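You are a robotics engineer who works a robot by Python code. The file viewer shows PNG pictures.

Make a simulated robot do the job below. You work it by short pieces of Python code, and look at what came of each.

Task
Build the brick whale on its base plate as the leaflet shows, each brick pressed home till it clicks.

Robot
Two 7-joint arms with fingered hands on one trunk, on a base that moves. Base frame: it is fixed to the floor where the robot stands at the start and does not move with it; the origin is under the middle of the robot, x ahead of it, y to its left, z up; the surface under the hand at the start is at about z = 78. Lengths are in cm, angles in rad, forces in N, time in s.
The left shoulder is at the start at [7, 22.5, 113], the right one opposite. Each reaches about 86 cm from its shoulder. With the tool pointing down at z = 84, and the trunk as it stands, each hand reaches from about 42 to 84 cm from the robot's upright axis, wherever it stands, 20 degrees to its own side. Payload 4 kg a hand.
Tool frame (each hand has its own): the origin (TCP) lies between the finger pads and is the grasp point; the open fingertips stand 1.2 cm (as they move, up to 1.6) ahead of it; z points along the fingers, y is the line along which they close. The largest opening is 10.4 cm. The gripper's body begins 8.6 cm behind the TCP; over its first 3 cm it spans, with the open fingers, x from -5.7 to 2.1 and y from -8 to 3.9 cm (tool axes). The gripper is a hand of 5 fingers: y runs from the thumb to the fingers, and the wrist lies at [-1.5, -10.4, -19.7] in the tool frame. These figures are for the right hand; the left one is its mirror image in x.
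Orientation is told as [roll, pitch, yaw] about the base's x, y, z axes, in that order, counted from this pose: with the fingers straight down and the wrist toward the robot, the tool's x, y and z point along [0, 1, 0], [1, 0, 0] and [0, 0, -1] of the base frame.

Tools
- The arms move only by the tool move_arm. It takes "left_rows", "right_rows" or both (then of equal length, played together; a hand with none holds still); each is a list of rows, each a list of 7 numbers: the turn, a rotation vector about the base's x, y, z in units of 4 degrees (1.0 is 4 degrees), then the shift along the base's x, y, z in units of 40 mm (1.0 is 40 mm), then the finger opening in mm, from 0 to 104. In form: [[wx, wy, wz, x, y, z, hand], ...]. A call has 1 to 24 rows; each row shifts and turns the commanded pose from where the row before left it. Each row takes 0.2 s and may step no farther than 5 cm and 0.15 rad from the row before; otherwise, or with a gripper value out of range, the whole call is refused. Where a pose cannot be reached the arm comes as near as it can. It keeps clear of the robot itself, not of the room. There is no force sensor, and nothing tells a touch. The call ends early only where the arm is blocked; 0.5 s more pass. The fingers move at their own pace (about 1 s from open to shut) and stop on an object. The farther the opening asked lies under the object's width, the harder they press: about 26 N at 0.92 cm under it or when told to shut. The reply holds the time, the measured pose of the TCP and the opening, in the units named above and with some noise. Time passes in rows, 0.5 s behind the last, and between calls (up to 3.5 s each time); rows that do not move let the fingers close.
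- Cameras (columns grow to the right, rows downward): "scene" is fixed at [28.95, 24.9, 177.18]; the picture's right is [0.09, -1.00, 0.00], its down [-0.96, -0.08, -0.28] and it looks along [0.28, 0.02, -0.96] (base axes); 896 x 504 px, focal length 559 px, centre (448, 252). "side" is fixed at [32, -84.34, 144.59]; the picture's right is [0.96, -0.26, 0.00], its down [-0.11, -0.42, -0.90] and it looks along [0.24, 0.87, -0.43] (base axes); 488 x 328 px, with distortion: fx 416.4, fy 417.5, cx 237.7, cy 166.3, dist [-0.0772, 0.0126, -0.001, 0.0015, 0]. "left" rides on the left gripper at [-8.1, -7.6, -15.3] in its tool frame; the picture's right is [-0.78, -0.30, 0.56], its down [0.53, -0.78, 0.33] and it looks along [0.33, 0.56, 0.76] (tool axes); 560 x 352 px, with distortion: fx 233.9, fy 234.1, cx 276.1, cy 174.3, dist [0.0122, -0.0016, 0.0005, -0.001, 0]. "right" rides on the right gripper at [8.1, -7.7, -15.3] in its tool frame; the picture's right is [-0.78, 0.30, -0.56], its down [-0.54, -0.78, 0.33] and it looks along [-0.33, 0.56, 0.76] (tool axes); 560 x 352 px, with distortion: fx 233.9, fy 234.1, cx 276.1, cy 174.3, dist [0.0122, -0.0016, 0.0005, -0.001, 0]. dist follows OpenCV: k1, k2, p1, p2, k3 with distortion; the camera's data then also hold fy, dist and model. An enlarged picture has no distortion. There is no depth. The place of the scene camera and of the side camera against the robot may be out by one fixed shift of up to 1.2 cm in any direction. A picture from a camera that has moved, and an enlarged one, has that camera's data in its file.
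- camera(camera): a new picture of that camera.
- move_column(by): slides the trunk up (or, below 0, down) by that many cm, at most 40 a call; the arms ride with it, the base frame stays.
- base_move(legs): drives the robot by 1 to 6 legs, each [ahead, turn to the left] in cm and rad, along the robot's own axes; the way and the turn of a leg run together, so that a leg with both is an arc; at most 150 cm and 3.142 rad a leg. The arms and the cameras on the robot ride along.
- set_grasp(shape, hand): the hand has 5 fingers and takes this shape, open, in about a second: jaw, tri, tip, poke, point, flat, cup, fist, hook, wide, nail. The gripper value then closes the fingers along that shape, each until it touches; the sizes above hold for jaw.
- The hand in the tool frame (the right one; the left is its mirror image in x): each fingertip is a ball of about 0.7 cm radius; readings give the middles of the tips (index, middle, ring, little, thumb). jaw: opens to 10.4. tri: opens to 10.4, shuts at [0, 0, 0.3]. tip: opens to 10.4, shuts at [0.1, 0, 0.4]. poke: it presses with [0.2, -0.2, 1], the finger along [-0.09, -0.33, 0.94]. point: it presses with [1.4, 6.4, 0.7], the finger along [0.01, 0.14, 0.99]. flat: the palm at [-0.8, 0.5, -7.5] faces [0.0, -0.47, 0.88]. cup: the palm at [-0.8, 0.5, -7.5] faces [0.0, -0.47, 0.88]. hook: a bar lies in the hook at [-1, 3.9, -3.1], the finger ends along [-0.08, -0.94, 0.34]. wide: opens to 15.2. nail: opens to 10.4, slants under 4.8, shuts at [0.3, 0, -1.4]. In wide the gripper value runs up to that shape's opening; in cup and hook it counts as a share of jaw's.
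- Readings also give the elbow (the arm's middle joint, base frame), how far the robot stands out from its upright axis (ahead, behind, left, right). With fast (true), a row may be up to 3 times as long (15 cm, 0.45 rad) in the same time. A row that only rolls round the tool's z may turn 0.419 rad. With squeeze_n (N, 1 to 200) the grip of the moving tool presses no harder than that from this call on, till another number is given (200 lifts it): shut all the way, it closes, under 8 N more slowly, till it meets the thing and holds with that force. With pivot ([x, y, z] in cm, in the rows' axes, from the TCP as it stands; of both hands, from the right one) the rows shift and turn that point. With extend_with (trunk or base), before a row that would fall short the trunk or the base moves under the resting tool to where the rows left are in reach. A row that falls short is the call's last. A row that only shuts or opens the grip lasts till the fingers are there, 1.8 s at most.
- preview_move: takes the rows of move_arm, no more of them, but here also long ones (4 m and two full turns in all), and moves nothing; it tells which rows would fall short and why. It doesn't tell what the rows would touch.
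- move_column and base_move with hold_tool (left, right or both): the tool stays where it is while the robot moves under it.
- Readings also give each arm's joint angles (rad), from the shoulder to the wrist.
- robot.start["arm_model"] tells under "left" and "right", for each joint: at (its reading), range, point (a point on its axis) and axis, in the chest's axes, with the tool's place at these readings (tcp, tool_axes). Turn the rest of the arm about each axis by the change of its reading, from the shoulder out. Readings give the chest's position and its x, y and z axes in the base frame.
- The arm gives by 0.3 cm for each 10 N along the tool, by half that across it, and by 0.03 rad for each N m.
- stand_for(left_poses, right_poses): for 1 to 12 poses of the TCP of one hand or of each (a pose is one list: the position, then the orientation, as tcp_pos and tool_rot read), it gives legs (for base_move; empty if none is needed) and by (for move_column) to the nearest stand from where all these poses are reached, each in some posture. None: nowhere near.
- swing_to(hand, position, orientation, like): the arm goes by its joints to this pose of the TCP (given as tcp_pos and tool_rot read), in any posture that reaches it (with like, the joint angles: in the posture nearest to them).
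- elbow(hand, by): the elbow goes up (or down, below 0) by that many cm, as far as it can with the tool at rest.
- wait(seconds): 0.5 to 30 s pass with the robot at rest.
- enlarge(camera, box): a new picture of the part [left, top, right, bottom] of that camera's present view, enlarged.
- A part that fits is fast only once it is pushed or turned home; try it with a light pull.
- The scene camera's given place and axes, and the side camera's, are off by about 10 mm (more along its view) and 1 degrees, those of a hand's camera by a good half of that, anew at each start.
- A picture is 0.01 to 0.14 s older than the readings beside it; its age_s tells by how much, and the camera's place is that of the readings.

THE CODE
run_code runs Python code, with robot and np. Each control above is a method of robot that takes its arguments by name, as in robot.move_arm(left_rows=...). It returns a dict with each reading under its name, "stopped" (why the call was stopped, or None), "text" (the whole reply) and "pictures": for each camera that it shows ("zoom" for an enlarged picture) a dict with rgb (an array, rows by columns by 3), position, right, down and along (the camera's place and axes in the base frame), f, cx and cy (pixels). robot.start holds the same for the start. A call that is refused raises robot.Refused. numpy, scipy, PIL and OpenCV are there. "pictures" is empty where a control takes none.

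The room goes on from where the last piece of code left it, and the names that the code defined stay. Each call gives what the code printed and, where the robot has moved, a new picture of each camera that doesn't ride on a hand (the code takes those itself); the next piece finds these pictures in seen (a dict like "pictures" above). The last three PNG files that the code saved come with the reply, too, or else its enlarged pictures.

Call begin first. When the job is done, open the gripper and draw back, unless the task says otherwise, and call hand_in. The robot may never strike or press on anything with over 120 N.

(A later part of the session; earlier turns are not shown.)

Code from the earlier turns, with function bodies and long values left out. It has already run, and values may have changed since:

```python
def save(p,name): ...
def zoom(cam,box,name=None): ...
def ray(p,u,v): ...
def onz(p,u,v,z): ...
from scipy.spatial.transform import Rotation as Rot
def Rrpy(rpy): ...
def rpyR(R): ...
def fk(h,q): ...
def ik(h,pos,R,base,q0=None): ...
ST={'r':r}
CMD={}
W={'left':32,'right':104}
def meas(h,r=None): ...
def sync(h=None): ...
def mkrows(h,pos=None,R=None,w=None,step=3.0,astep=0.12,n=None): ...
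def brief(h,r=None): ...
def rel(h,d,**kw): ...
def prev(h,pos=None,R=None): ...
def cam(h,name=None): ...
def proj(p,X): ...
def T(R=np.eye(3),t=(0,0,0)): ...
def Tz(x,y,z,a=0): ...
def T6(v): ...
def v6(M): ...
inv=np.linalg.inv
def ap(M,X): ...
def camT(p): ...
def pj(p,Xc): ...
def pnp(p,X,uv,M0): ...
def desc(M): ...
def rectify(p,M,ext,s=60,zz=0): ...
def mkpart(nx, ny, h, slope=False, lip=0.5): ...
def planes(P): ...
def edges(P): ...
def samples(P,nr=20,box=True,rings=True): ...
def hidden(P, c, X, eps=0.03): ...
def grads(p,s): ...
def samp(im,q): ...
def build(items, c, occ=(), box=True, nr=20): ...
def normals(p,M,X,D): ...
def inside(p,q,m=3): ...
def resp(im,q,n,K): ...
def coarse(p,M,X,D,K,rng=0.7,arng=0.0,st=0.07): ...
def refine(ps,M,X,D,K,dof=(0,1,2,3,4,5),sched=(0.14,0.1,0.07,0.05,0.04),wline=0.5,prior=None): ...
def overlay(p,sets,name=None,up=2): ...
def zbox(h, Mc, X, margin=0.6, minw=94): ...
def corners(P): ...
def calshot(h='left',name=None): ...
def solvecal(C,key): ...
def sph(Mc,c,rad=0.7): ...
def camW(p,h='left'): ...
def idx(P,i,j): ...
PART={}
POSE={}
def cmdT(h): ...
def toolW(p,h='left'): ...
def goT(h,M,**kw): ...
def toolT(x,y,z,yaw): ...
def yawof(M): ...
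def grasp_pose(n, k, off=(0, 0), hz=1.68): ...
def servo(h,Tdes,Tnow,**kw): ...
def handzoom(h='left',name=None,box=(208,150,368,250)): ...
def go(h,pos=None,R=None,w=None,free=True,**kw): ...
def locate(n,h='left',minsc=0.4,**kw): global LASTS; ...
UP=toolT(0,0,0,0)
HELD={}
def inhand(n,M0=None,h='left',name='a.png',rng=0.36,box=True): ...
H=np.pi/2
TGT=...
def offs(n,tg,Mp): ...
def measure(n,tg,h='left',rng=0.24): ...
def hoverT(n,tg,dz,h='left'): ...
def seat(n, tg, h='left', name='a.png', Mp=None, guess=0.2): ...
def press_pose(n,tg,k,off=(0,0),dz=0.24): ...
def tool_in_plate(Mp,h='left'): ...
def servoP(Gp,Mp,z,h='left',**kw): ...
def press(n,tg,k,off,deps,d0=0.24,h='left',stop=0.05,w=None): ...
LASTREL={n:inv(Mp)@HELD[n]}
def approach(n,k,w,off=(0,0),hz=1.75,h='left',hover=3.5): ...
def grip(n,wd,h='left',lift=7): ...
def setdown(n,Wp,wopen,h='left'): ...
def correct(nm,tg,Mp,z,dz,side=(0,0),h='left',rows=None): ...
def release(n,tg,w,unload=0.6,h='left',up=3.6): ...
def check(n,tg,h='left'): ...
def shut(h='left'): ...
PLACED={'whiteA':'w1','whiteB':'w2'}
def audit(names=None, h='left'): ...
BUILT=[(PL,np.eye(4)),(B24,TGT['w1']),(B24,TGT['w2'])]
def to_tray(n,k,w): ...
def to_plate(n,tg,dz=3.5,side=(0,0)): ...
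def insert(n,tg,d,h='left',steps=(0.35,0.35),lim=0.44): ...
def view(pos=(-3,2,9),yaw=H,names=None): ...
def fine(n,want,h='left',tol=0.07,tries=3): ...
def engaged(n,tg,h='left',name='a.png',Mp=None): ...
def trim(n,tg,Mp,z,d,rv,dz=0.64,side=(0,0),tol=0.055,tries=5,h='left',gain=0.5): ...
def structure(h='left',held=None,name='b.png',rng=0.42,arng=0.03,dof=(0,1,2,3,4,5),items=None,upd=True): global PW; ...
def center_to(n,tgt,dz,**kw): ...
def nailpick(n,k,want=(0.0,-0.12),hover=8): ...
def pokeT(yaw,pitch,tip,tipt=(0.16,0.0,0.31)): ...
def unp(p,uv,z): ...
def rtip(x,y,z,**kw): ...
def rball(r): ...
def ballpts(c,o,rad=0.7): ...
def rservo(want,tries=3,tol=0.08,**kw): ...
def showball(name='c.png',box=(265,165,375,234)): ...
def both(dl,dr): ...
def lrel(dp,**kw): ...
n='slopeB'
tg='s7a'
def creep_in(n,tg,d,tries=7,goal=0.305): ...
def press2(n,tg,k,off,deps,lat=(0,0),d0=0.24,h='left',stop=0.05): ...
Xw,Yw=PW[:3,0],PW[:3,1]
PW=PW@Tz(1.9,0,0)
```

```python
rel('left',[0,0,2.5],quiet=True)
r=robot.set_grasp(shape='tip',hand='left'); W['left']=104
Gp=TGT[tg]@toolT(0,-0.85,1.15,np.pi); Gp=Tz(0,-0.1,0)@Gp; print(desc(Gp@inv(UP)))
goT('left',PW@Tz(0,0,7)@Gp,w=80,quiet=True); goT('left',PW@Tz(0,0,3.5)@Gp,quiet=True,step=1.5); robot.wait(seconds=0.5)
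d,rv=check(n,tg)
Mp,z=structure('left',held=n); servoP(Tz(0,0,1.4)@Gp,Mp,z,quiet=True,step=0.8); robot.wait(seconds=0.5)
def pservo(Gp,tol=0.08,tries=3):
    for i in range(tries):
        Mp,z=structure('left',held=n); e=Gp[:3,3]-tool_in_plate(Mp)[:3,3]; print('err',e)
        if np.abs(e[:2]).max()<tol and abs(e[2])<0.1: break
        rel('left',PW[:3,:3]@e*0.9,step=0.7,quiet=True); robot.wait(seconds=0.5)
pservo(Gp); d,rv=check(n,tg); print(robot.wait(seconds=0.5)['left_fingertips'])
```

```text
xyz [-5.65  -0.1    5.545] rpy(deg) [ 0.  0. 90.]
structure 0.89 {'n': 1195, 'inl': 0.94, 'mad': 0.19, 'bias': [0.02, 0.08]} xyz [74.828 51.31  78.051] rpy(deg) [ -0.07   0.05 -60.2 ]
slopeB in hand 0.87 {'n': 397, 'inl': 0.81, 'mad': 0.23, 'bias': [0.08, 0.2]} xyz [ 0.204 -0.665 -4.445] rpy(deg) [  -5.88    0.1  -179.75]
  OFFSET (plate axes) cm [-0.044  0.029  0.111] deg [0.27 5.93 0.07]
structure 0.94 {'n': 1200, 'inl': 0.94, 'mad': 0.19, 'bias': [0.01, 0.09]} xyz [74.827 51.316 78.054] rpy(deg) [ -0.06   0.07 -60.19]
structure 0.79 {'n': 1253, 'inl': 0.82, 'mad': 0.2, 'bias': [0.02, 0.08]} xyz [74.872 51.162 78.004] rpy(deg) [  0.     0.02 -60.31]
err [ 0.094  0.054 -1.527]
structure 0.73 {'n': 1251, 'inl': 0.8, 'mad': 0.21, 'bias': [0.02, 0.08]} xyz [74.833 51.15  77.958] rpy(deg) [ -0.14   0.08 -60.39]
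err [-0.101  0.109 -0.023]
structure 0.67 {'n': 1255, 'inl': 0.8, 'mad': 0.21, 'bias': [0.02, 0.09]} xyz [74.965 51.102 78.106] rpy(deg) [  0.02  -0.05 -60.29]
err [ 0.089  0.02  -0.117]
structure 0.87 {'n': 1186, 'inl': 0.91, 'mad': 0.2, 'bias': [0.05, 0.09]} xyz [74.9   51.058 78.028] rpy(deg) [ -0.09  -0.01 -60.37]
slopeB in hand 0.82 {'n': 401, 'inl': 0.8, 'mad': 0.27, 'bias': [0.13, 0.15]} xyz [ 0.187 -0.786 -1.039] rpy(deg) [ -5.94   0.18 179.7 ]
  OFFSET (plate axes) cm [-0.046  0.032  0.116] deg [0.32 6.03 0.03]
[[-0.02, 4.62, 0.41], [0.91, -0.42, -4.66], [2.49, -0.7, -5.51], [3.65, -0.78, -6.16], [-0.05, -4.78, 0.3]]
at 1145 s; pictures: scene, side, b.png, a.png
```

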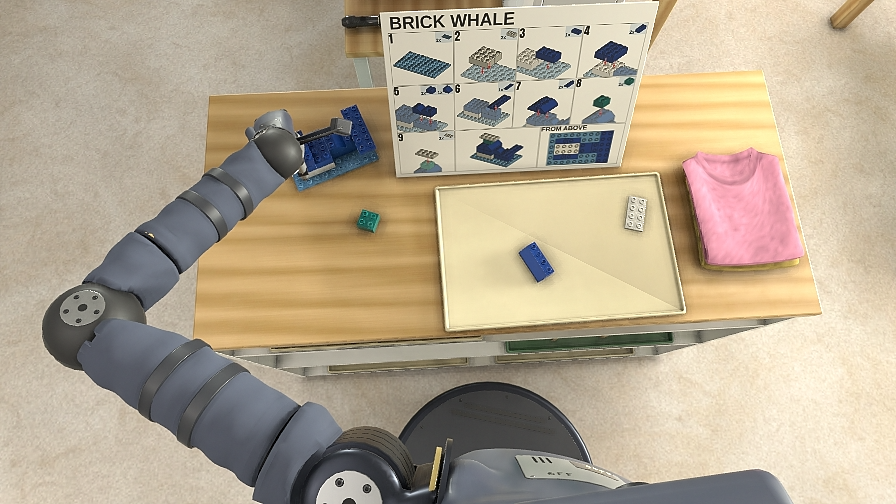

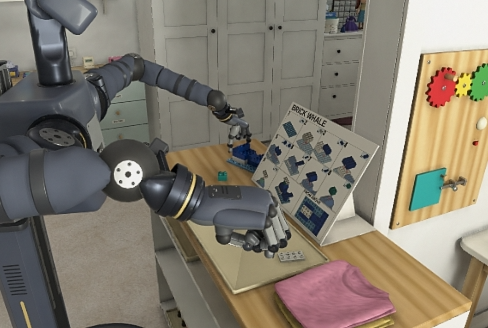

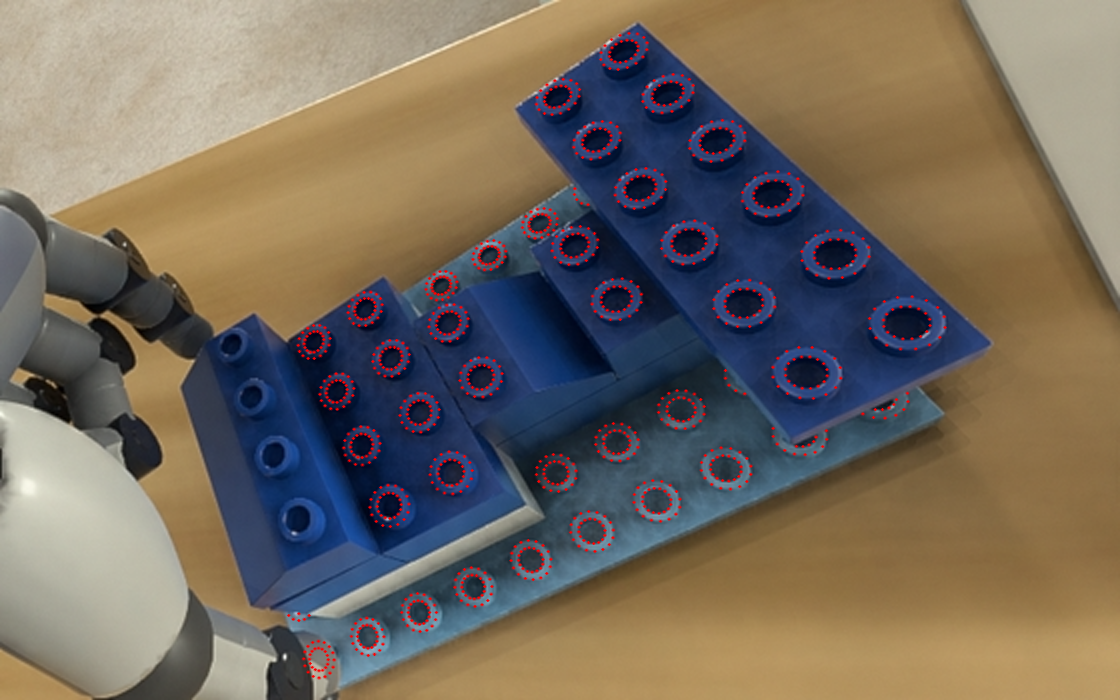

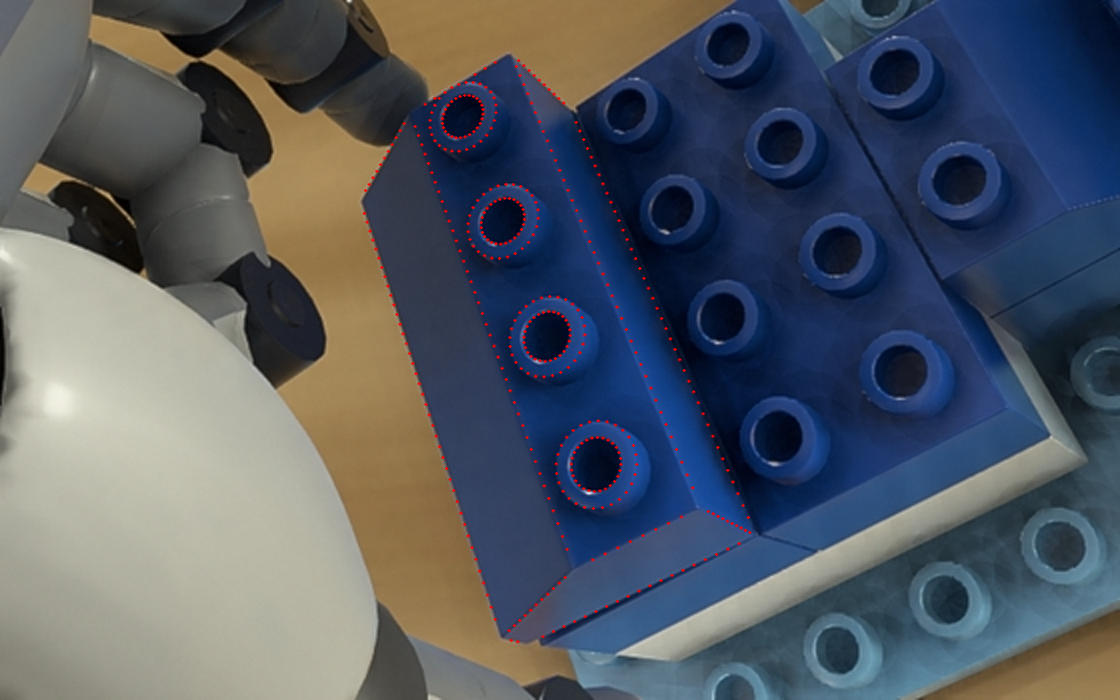

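```python
go('left',w=68,quiet=True); r=go('left',w=50,quiet=True,free=False); r=robot.wait(seconds=0.5); print(r['left_fingertips'][0],r['left_fingertips'][4])
tot=0
for s in (0.6,0.4,0.3,0.3,0.25):
    tot+=s; rel('left',[0,0,-s],n=2,free=False,quiet=True); robot.wait(seconds=0.5); d,rv=check(n,tg); print('pushed',tot)
    if np.abs(rv[:2]).max()<1.0 and d[2]<0.05: break
```

```text
[-0.07, 3.55, 0.37] [0.03, -3.65, 0.3]
structure 0.9 {'n': 1212, 'inl': 0.94, 'mad': 0.2, 'bias': [0.06, 0.1]} xyz [74.817 51.01  78.068] rpy(deg) [ -0.04   0.03 -60.46]
slopeB in hand 0.82 {'n': 398, 'inl': 0.77, 'mad': 0.25, 'bias': [0.07, 0.15]} xyz [ 0.103 -0.757 -0.888] rpy(deg) [ -5.88   0.44 179.56]
  OFFSET (plate axes) cm [-0.063  0.054  0.093] deg [ 0.49  5.98 -0.05]
pushed 0.6
structure 0.9 {'n': 1209, 'inl': 0.93, 'mad': 0.2, 'bias': [0.03, 0.07]} xyz [74.781 51.15  78.153] rpy(deg) [ -0.05  -0.02 -60.45]
slopeB in hand 0.8 {'n': 384, 'inl': 0.75, 'mad': 0.27, 'bias': [0.13, 0.18]} xyz [ 0.086 -0.735 -0.792] rpy(deg) [ -4.56   0.42 179.56]
  OFFSET (plate axes) cm [-0.066  0.06   0.061] deg [ 0.55  4.56 -0.02]
pushed 1.0
structure 0.91 {'n': 1197, 'inl': 0.93, 'mad': 0.21, 'bias': [0.04, 0.09]} xyz [74.914 51.023 78.187] rpy(deg) [  0.04   0.05 -60.4 ]
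slopeB in hand 0.78 {'n': 377, 'inl': 0.71, 'mad': 0.33, 'bias': [0.17, 0.07]} xyz [ 0.116 -0.739 -0.653] rpy(deg) [  1.13   0.37 179.59]
  OFFSET (plate axes) cm [-0.064  0.069 -0.038] deg [ 0.57 -1.18 -0.08]
pushed 1.3
structure 0.88 {'n': 1207, 'inl': 0.92, 'mad': 0.21, 'bias': [0.03, 0.08]} xyz [74.838 51.168 78.239] rpy(deg) [ -0.03  -0.03 -60.54]
slopeB in hand 0.78 {'n': 368, 'inl': 0.69, 'mad': 0.31, 'bias': [0.18, 0.06]} xyz [ 0.074 -0.721 -0.423] rpy(deg) [  1.19   0.33 179.49]
  OFFSET (plate axes) cm [-0.056  0.074 -0.042] deg [ 0.58 -1.22 -0.12]
pushed 1.6
structure 0.74 {'n': 1192, 'inl': 0.92, 'mad': 0.2, 'bias': [0.05, 0.08]} xyz [74.806 51.129 78.034] rpy(deg) [ -0.17   0.05 -60.5 ]
slopeB in hand 0.79 {'n': 374, 'inl': 0.69, 'mad': 0.34, 'bias': [0.16, -0.06]} xyz [ 0.08  -0.754 -0.026] rpy(deg) [  1.25   0.31 179.53]
  OFFSET (plate axes) cm [-0.059  0.078 -0.034] deg [ 0.57 -1.2  -0.14]
pushed 1.85
at 1154 s; pictures: scene, side, b.png, a.png
```

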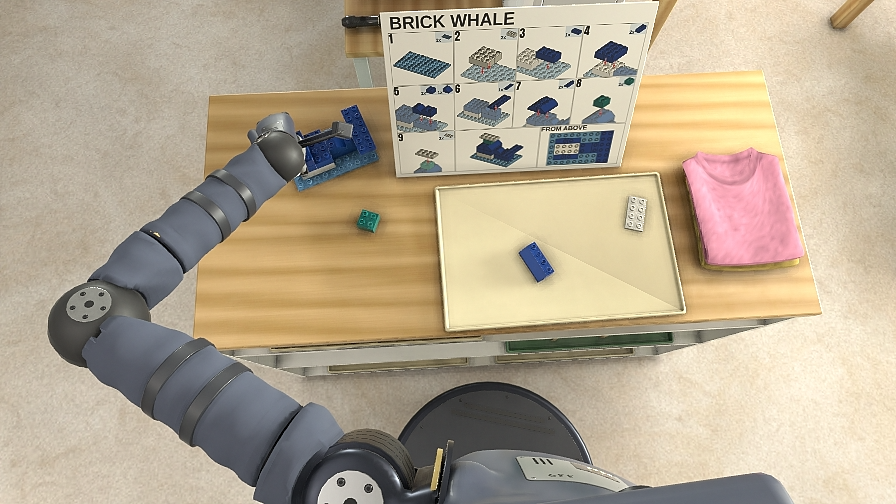

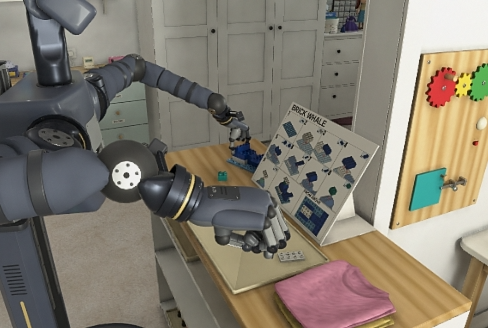

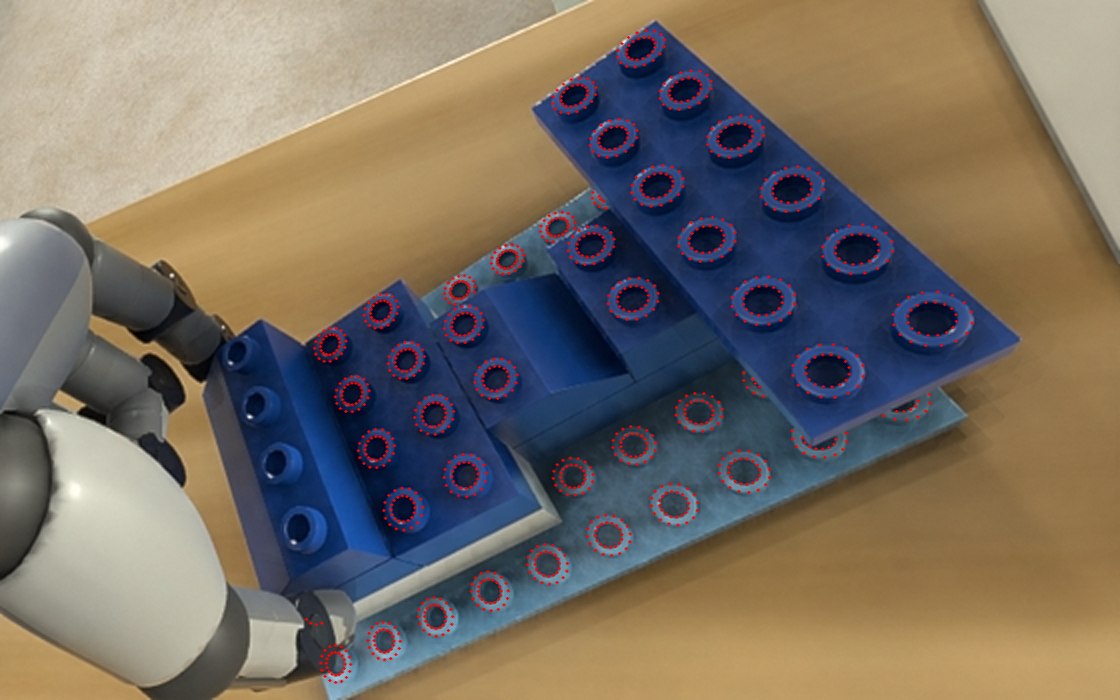

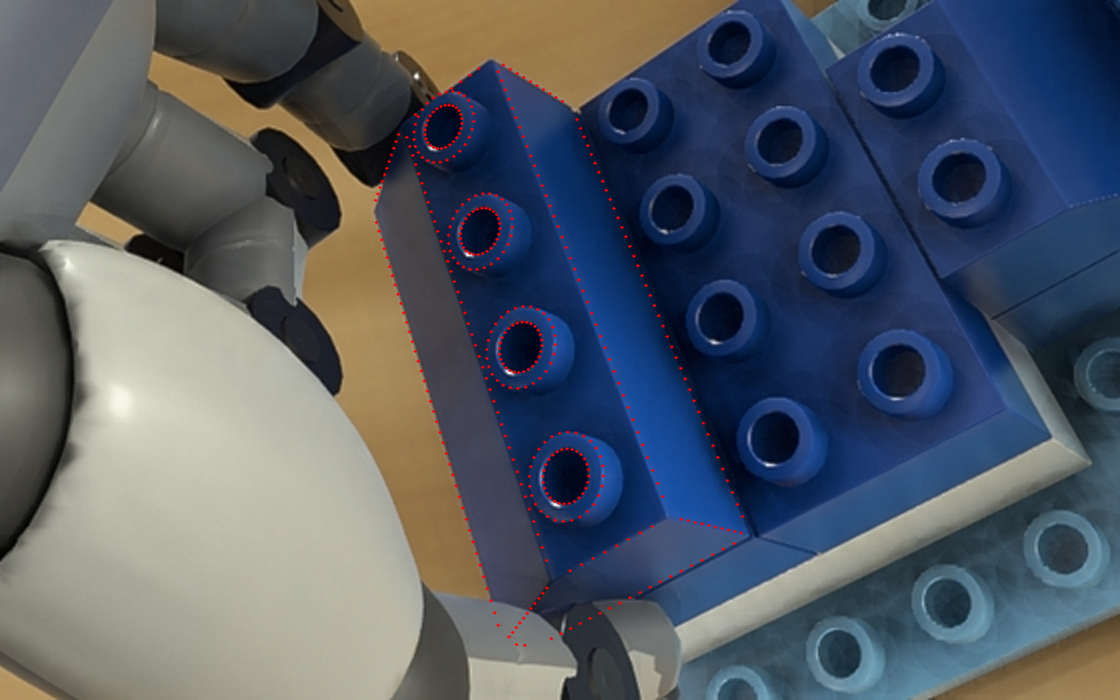

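```python
rel('left',[0,0,0.8],n=2,free=False,quiet=True); go('left',w=80,quiet=True); rel('left',[0,0,4.5],step=1.2,quiet=True); robot.wait(seconds=0.5)
d,rv=check(n,tg)
rel('left',[0,0,2],quiet=True); r=robot.set_grasp(shape='tri',hand='left'); W['left']=104; go('left',w=0,quiet=True)
Gp=press_pose(n,tg,1,(0.0,0.6),0.0)
goT('left',PW@Tz(0,0,3.0)@Gp,quiet=True); r=robot.wait(seconds=0.7); print(r['left_fingertips'])
d,rv=check(n,tg)
press2(n,tg,1,(0.0,0.55),[1.0,1.5],lat=(-0.1,0),d0=0.05,stop=-1)
d,rv=check(n,tg)
```

```text
structure 0.72 {'n': 1201, 'inl': 0.95, 'mad': 0.18, 'bias': [0.03, 0.07]} xyz [75.028 51.3   78.035] rpy(deg) [ -0.15   0.02 -59.76]
slopeB in hand 0.8 {'n': 394, 'inl': 0.77, 'mad': 0.3, 'bias': [0.1, 0.18]} xyz [ 0.154 -0.659 -4.473] rpy(deg) [   1.59    0.1  -179.53]
  OFFSET (plate axes) cm [-0.021 -0.001  0.037] deg [-0.03 -1.39  0.24]
[[-0.98, 0.34, 0.43], [0.9, -0.31, 0.04], [2.53, -0.4, -6.5], [3.71, -0.66, -6.98], [-0.13, -0.01, 0.02]]
structure 0.75 {'n': 1202, 'inl': 0.79, 'mad': 0.21, 'bias': [0.23, -0.02]} xyz [74.833 51.281 78.088] rpy(deg) [ -0.01   0.38 -59.71]
slopeB in hand 0.85 {'n': 437, 'inl': 0.84, 'mad': 0.34, 'bias': [0.17, 0.19]} xyz [-0.503 -0.055 -6.281] rpy(deg) [  2.31   0.03 -89.83]
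  OFFSET (plate axes) cm [ 0.037  0.038 -0.049] deg [ 0.14 -2.54  0.08]
structure 0.72 {'n': 1185, 'inl': 0.8, 'mad': 0.21, 'bias': [0.23, -0.01]} xyz [74.834 51.278 78.082] rpy(deg) [ -0.06   0.35 -59.74]
structure 0.58 {'n': 1233, 'inl': 0.65, 'mad': 0.23, 'bias': [0.23, -0.01]} xyz [74.811 51.406 78.064] rpy(deg) [ -0.02   0.36 -59.61]
err [-0.014 -0.017 -0.295]
structure 0.59 {'n': 1226, 'inl': 0.66, 'mad': 0.23, 'bias': [0.25, 0.0]} xyz [74.722 51.206 78.094] rpy(deg) [ -0.04   0.33 -59.78]
err [-0.018 -0.016 -0.001]
structure 0.59 {'n': 1217, 'inl': 0.65, 'mad': 0.24, 'bias': [0.28, -0.02]} xyz [74.927 51.346 78.079] rpy(deg) [  0.05   0.3  -59.79]
slopeB in hand 0.26 {'n': 168, 'inl': 0.28, 'mad': 0.41, 'bias': [-0.1, 0.04]} xyz [-0.982 -0.011 -3.378] rpy(deg) [ -0.96  -0.96 -84.37]
  OFFSET (plate axes) cm [-0.221 -0.102 -0.131] deg [-0.76  0.26  5.59]
dep 1.0 tool [0.109 0.722 3.258] tips [[0.91, 0.92, 2.8], [-0.96, 0.38, 3.1], [0.1, 0.86, 3.23]]
structure 0.72 {'n': 1153, 'inl': 0.76, 'mad': 0.23, 'bias': [0.26, -0.0]} xyz [74.877 51.252 78.09 ] rpy(deg) [ -0.18   0.34 -59.74]
slopeB in hand 0.23 {'n': 176, 'inl': 0.31, 'mad': 0.46, 'bias': [0.01, 0.4]} xyz [-1.338  0.05  -3.038] rpy(deg) [ -1.08  -0.13 -84.33]
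  OFFSET (plate axes) cm [-0.298 -0.122  0.068] deg [-0.    0.13  5.57]
dep 1.5 tool [0.187 0.991 3.127] tips [[0.96, 0.85, 2.8], [-0.72, 0.27, 3.29], [0.16, 1.3, 3.17]]
structure 0.72 {'n': 1164, 'inl': 0.76, 'mad': 0.2, 'bias': [0.21, -0.02]} xyz [74.834 51.607 78.151] rpy(deg) [ -0.05   0.43 -59.69]
slopeB in hand 0.67 {'n': 421, 'inl': 0.82, 'mad': 0.32, 'bias': [0.12, 0.11]} xyz [-0.696  0.288 -5.898] rpy(deg) [ -0.23   0.32 -89.77]
  OFFSET (plate axes) cm [ 0.015  0.052 -0.102] deg [0.31 0.07 0.17]
at 1176 s; pictures: scene, side, b.png, a.png
```

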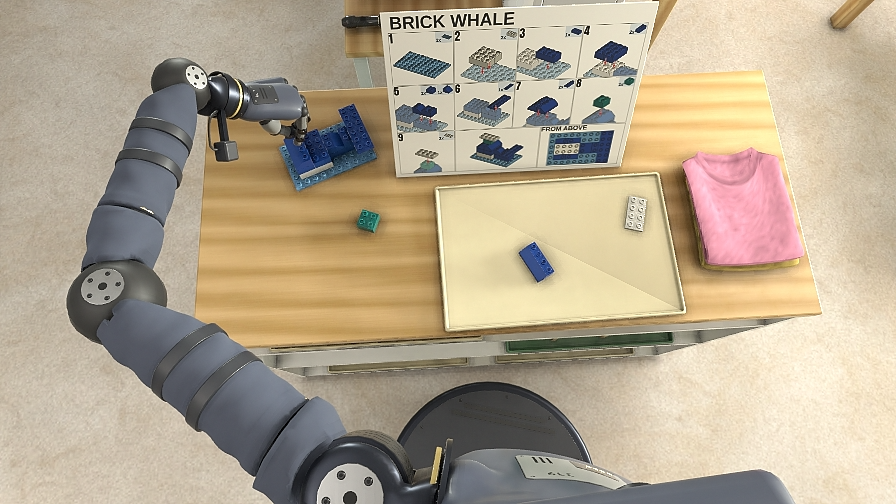

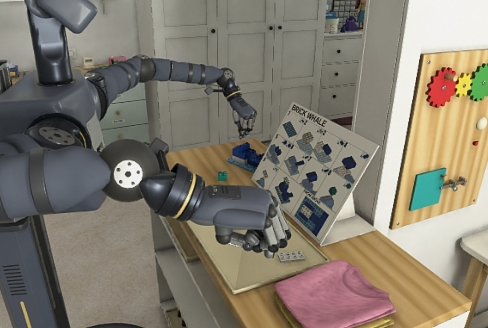

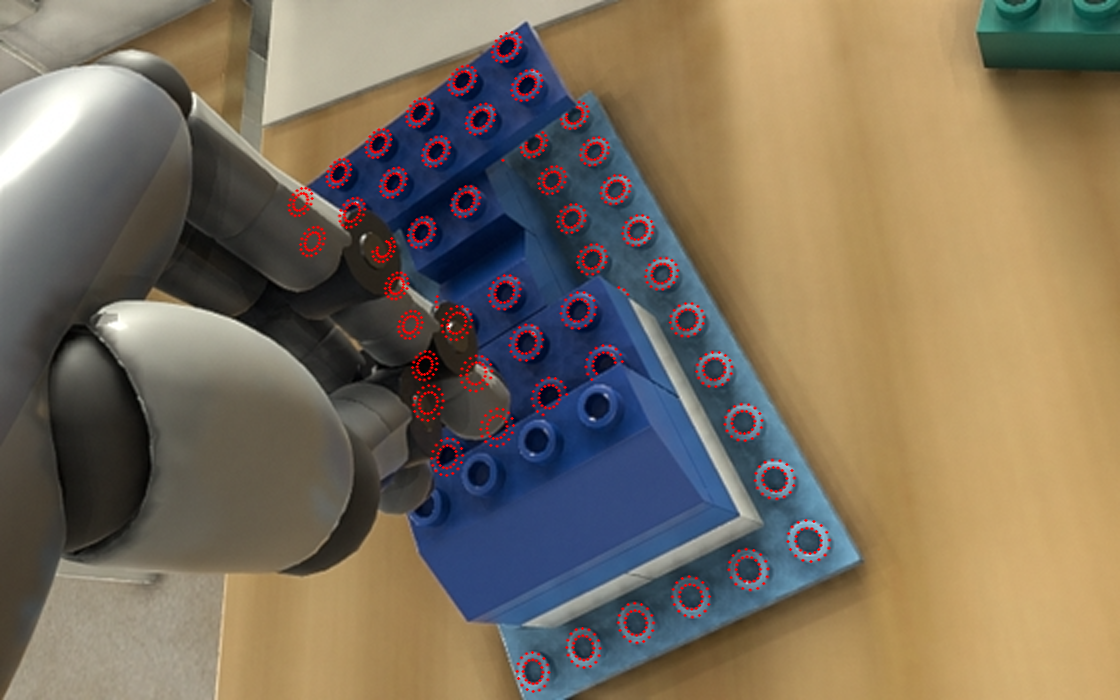

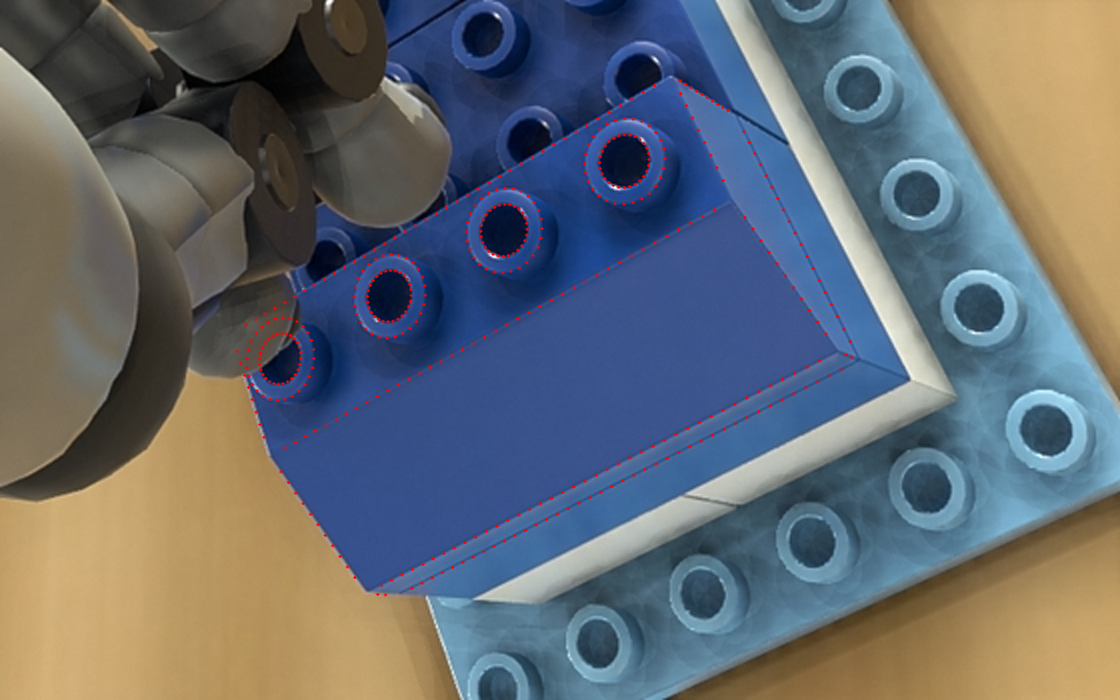

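```python
rel('left',[0,0,2.5],quiet=True)
goT('left',PW@toolT(-5.5,0,11,H),w=80,quiet=True); robot.wait(seconds=0.7)
LASTREL[n]=TGT[tg].copy(); d,rv=check(n,tg)
```

```text
structure 0.91 {'n': 1208, 'inl': 0.96, 'mad': 0.19, 'bias': [0.01, 0.09]} xyz [75.02  51.525 78.052] rpy(deg) [ -0.08  -0.07 -59.74]
slopeB in hand 0.85 {'n': 363, 'inl': 0.73, 'mad': 0.19, 'bias': [0.09, 0.15]} xyz [ 0.123 -0.781 -6.528] rpy(deg) [  -0.39   -0.05 -179.84]
  OFFSET (plate axes) cm [-0.008 -0.008 -0.001] deg [-0.05  0.38  0.19]
at 1181 s; pictures: scene, side, b.png, a.png
```

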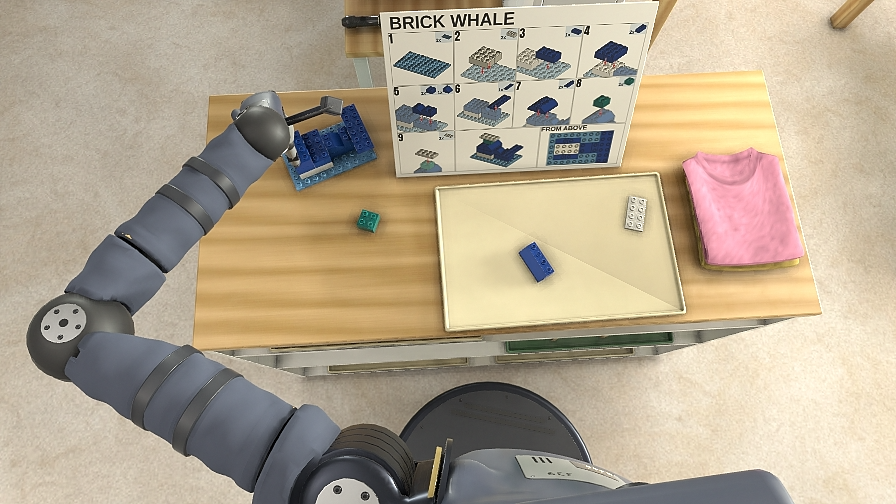

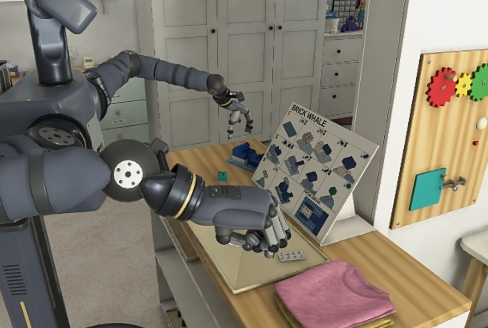

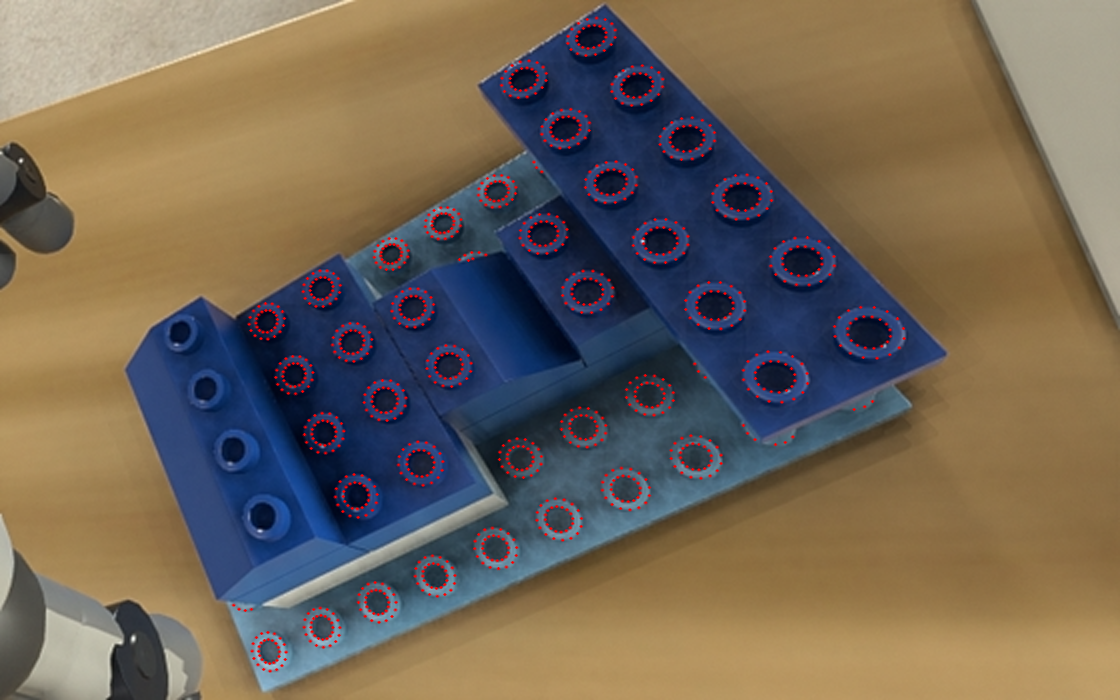

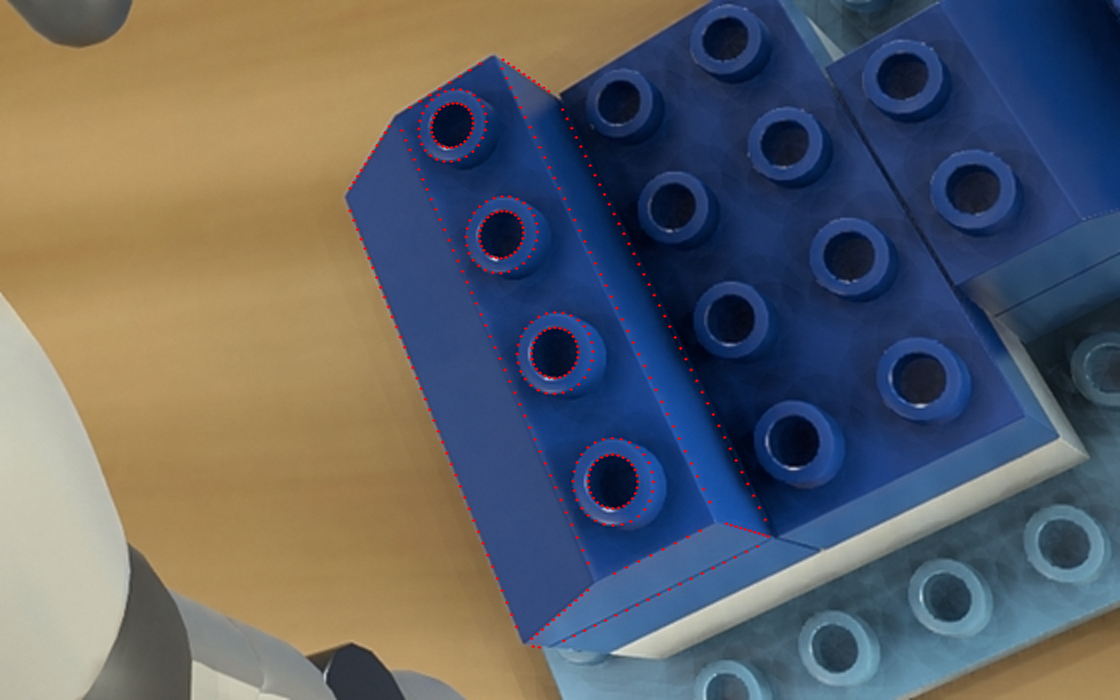

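```python
PLACED[n]=tg; BUILT.append((PART[n],TGT[tg]))
n='slopeA'; tg='s7b'
c=CMD['left'][0].copy(); c[2]=93; go('left',c,quiet=True)
go('left',[60,40,92],-0.4,quiet=True); go('left',[57,20,89],-1.5,quiet=True); go('left',[57,13,87],-2.5); robot.wait(seconds=0.5)
POSE[n]=locate(n,name='a.png',box=True)[0]
approach(n,0,80,off=(0,0.0),hz=1.3)
fine(n,(0.12,0.0,-1.27),tol=0.08,tries=3)
grip(n,64)
```

```text
left tcp [56.71, 12.99, 86.87] rot [-0.005, 0.001, -2.5] w 8.09 | cmd [57. 13. 87.] [ 0.   0.  -2.5] q [ 1.53  0.54 -1.72  1.61  2.18 -1.29 -1.47] stop None
slopeA 0.68 {'n': 347, 'inl': 0.75, 'mad': 0.41, 'bias': [-0.06, 0.17]} xyz [57.097 11.411 78.363] rpy(deg) [   0.      0.   -144.07]
yaw [ 0.     0.    -2.515]
slopeA 0.66 {'n': 138, 'inl': 0.84, 'mad': 0.22, 'bias': [-0.06, 0.26]} xyz [57.111 11.517 78.353] rpy(deg) [   0.      0.   -144.08]
slopeA 0.64 {'n': 144, 'inl': 0.85, 'mad': 0.21, 'bias': [-0.03, 0.39]} xyz [57.106 11.486 78.374] rpy(deg) [   0.      0.   -144.03]
left tcp [57.03, 11.61, 79.64] rot [-0.002, 0.001, -2.513] w 8.08 | cmd [57.31 11.59 79.68] [-0.002  0.002 -2.517] q [ 1.42  0.46 -1.78  1.5   2.13 -1.21 -1.56] stop None
slopeA in hand 0.61 {'n': 382, 'inl': 0.75, 'mad': 0.29, 'bias': [-0.13, 0.37]} xyz [ 0.176  0.146 -1.365] rpy(deg) [-0.61 -1.19 -0.69]
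slopeA in hand 0.63 {'n': 375, 'inl': 0.73, 'mad': 0.27, 'bias': [-0.1, 0.39]} xyz [ 0.179  0.147 -1.369] rpy(deg) [-0.65 -1.22 -0.72]
slopeA in hand 0.63 {'n': 375, 'inl': 0.72, 'mad': 0.3, 'bias': [-0.15, 0.39]} xyz [ 0.226  0.104 -1.33 ] rpy(deg) [-0.58 -1.03 -0.61]
slopeA in hand 0.64 {'n': 377, 'inl': 0.73, 'mad': 0.33, 'bias': [-0.19, 0.34]} xyz [ 0.205 -0.033 -1.323] rpy(deg) [-0.69 -1.06 -0.63]
5.42 [[-0.91, 3.55, 0.45], [0.97, 3.57, 0.39], [2.43, -0.49, -6.43], [3.7, -0.58, -6.94], [-0.01, -3.74, 0.29]]
left tcp [56.86, 11.21, 86.39] rot [-0.002, 0.004, -2.514] w 5.66 | cmd [57.24 11.29 86.49] [-0.002  0.002 -2.517] q [ 1.51  0.48 -1.71  1.57  2.17 -1.29 -1.47] stop None
slopeA in hand 0.58 {'n': 365, 'inl': 0.69, 'mad': 0.42, 'bias': [-0.06, 0.41]} xyz [ 0.057 -0.142 -1.21 ] rpy(deg) [-1.39 -0.18 -1.03]
at 1202 s; pictures: scene, side, a.png, b.png, c.png
```

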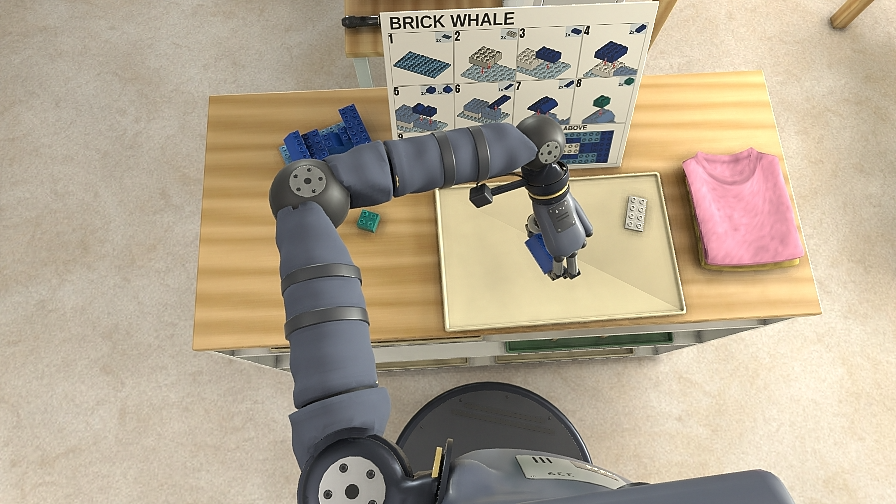

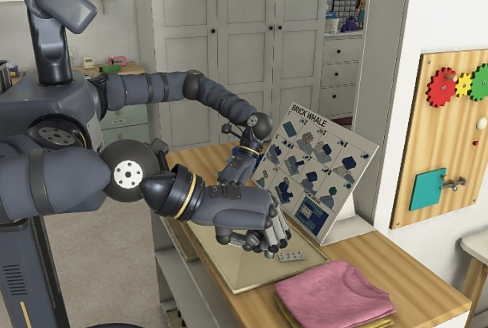

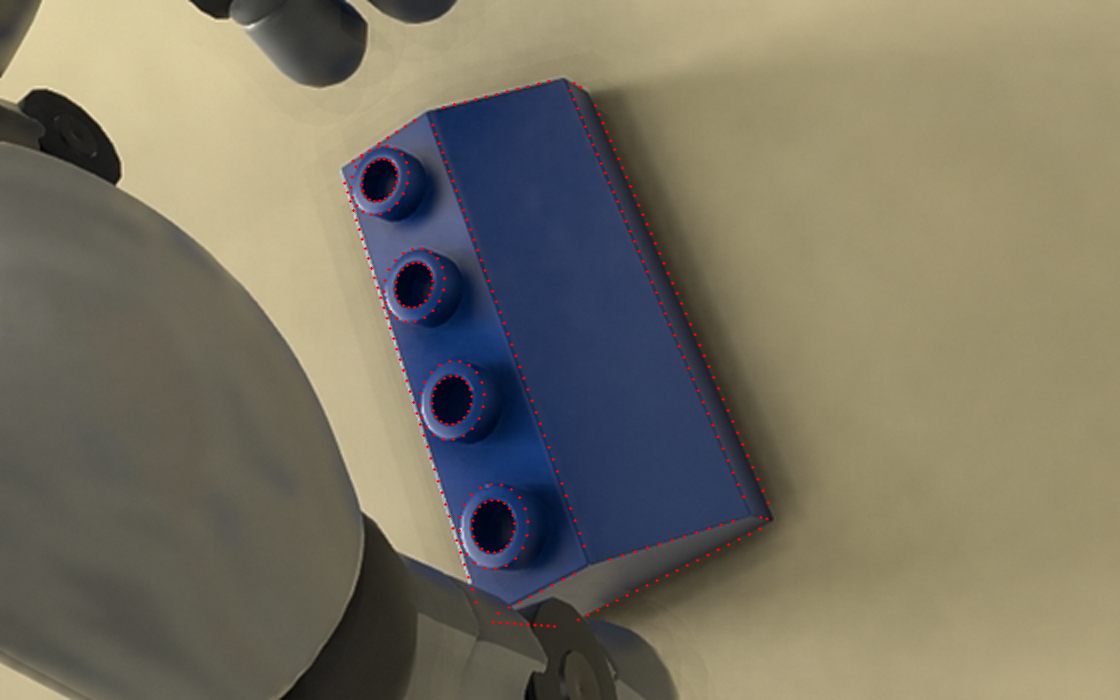

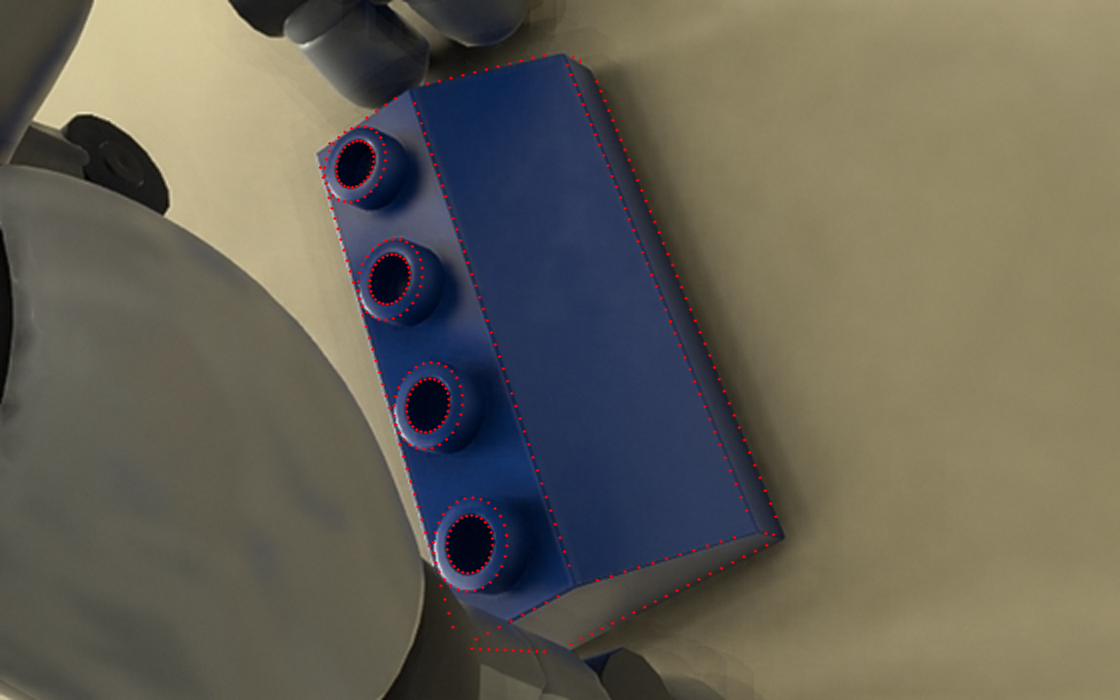

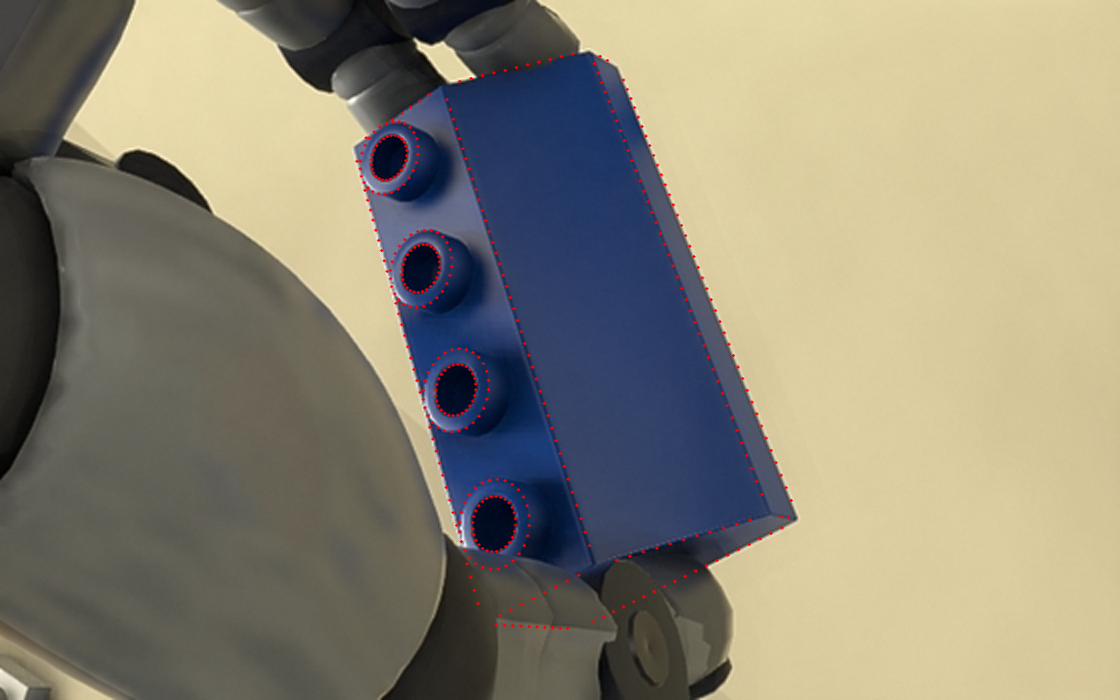

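```python
go('left',[57,18,90],-1.8,quiet=True); go('left',[59,32,91],-0.8,quiet=True)
Mp,z,d,rv=to_plate(n,tg,dz=3.2,side=(0.4,0))
correct(n,tg,Mp,z,1.4,side=(0.35,0)); Mp,z,d,rv=measure(n,tg)
correct(n,tg,Mp,z,0.8,side=(0.15,0)); Mp,z,d,rv=measure(n,tg)
Mp,z,d,rv=trim(n,tg,Mp,z,d,rv,dz=0.62,side=(0.02,0.0))
```

```text
[74.311 52.63  86.86 ] [0.024 0.003 0.546]
left tcp [74.2, 52.89, 86.79] rot [0.031, 0.003, 0.547] w 5.7 | cmd [74.31 52.63 86.86] [0.024 0.003 0.546] q [ 1.69  1.22 -1.91  1.67  0.94 -1.13  1.31] stop None
slopeA in hand 0.63 {'n': 352, 'inl': 0.69, 'mad': 0.3, 'bias': [0.1, 0.11]} xyz [ 0.033 -0.112 -1.237] rpy(deg) [-0.06 -0.03 -1.01]
structure 0.87 {'n': 989, 'inl': 0.91, 'mad': 0.18, 'bias': [0.03, 0.12]} xyz [74.911 51.512 78.007] rpy(deg) [ -0.01  -0.07 -59.68]
  OFFSET (plate axes) cm [ 0.296 -0.085  3.057] deg [-0.28  1.75  0.1 ]
slopeA in hand 0.67 {'n': 356, 'inl': 0.69, 'mad': 0.28, 'bias': [0.11, 0.2]} xyz [ 0.041 -0.075 -1.236] rpy(deg) [ 0.62 -0.04 -0.75]
structure 0.81 {'n': 975, 'inl': 0.88, 'mad': 0.19, 'bias': [0.01, 0.12]} xyz [75.043 51.566 78.101] rpy(deg) [ -0.01  -0.03 -59.77]
  OFFSET (plate axes) cm [ 0.372 -0.026  1.42 ] deg [0.02 0.54 0.34]
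slopeA in hand 0.68 {'n': 356, 'inl': 0.7, 'mad': 0.25, 'bias': [0.08, 0.15]} xyz [ 0.046 -0.065 -1.237] rpy(deg) [ 0.72 -0.08 -0.9 ]
structure 0.85 {'n': 982, 'inl': 0.89, 'mad': 0.2, 'bias': [0.02, 0.11]} xyz [74.866 51.527 78.095] rpy(deg) [  0.02   0.01 -59.7 ]
  OFFSET (plate axes) cm [0.041 0.04  0.761] deg [ 0.24 -0.03 -0.3 ]
at 1215 s; pictures: scene, side, a.png, b.png
```

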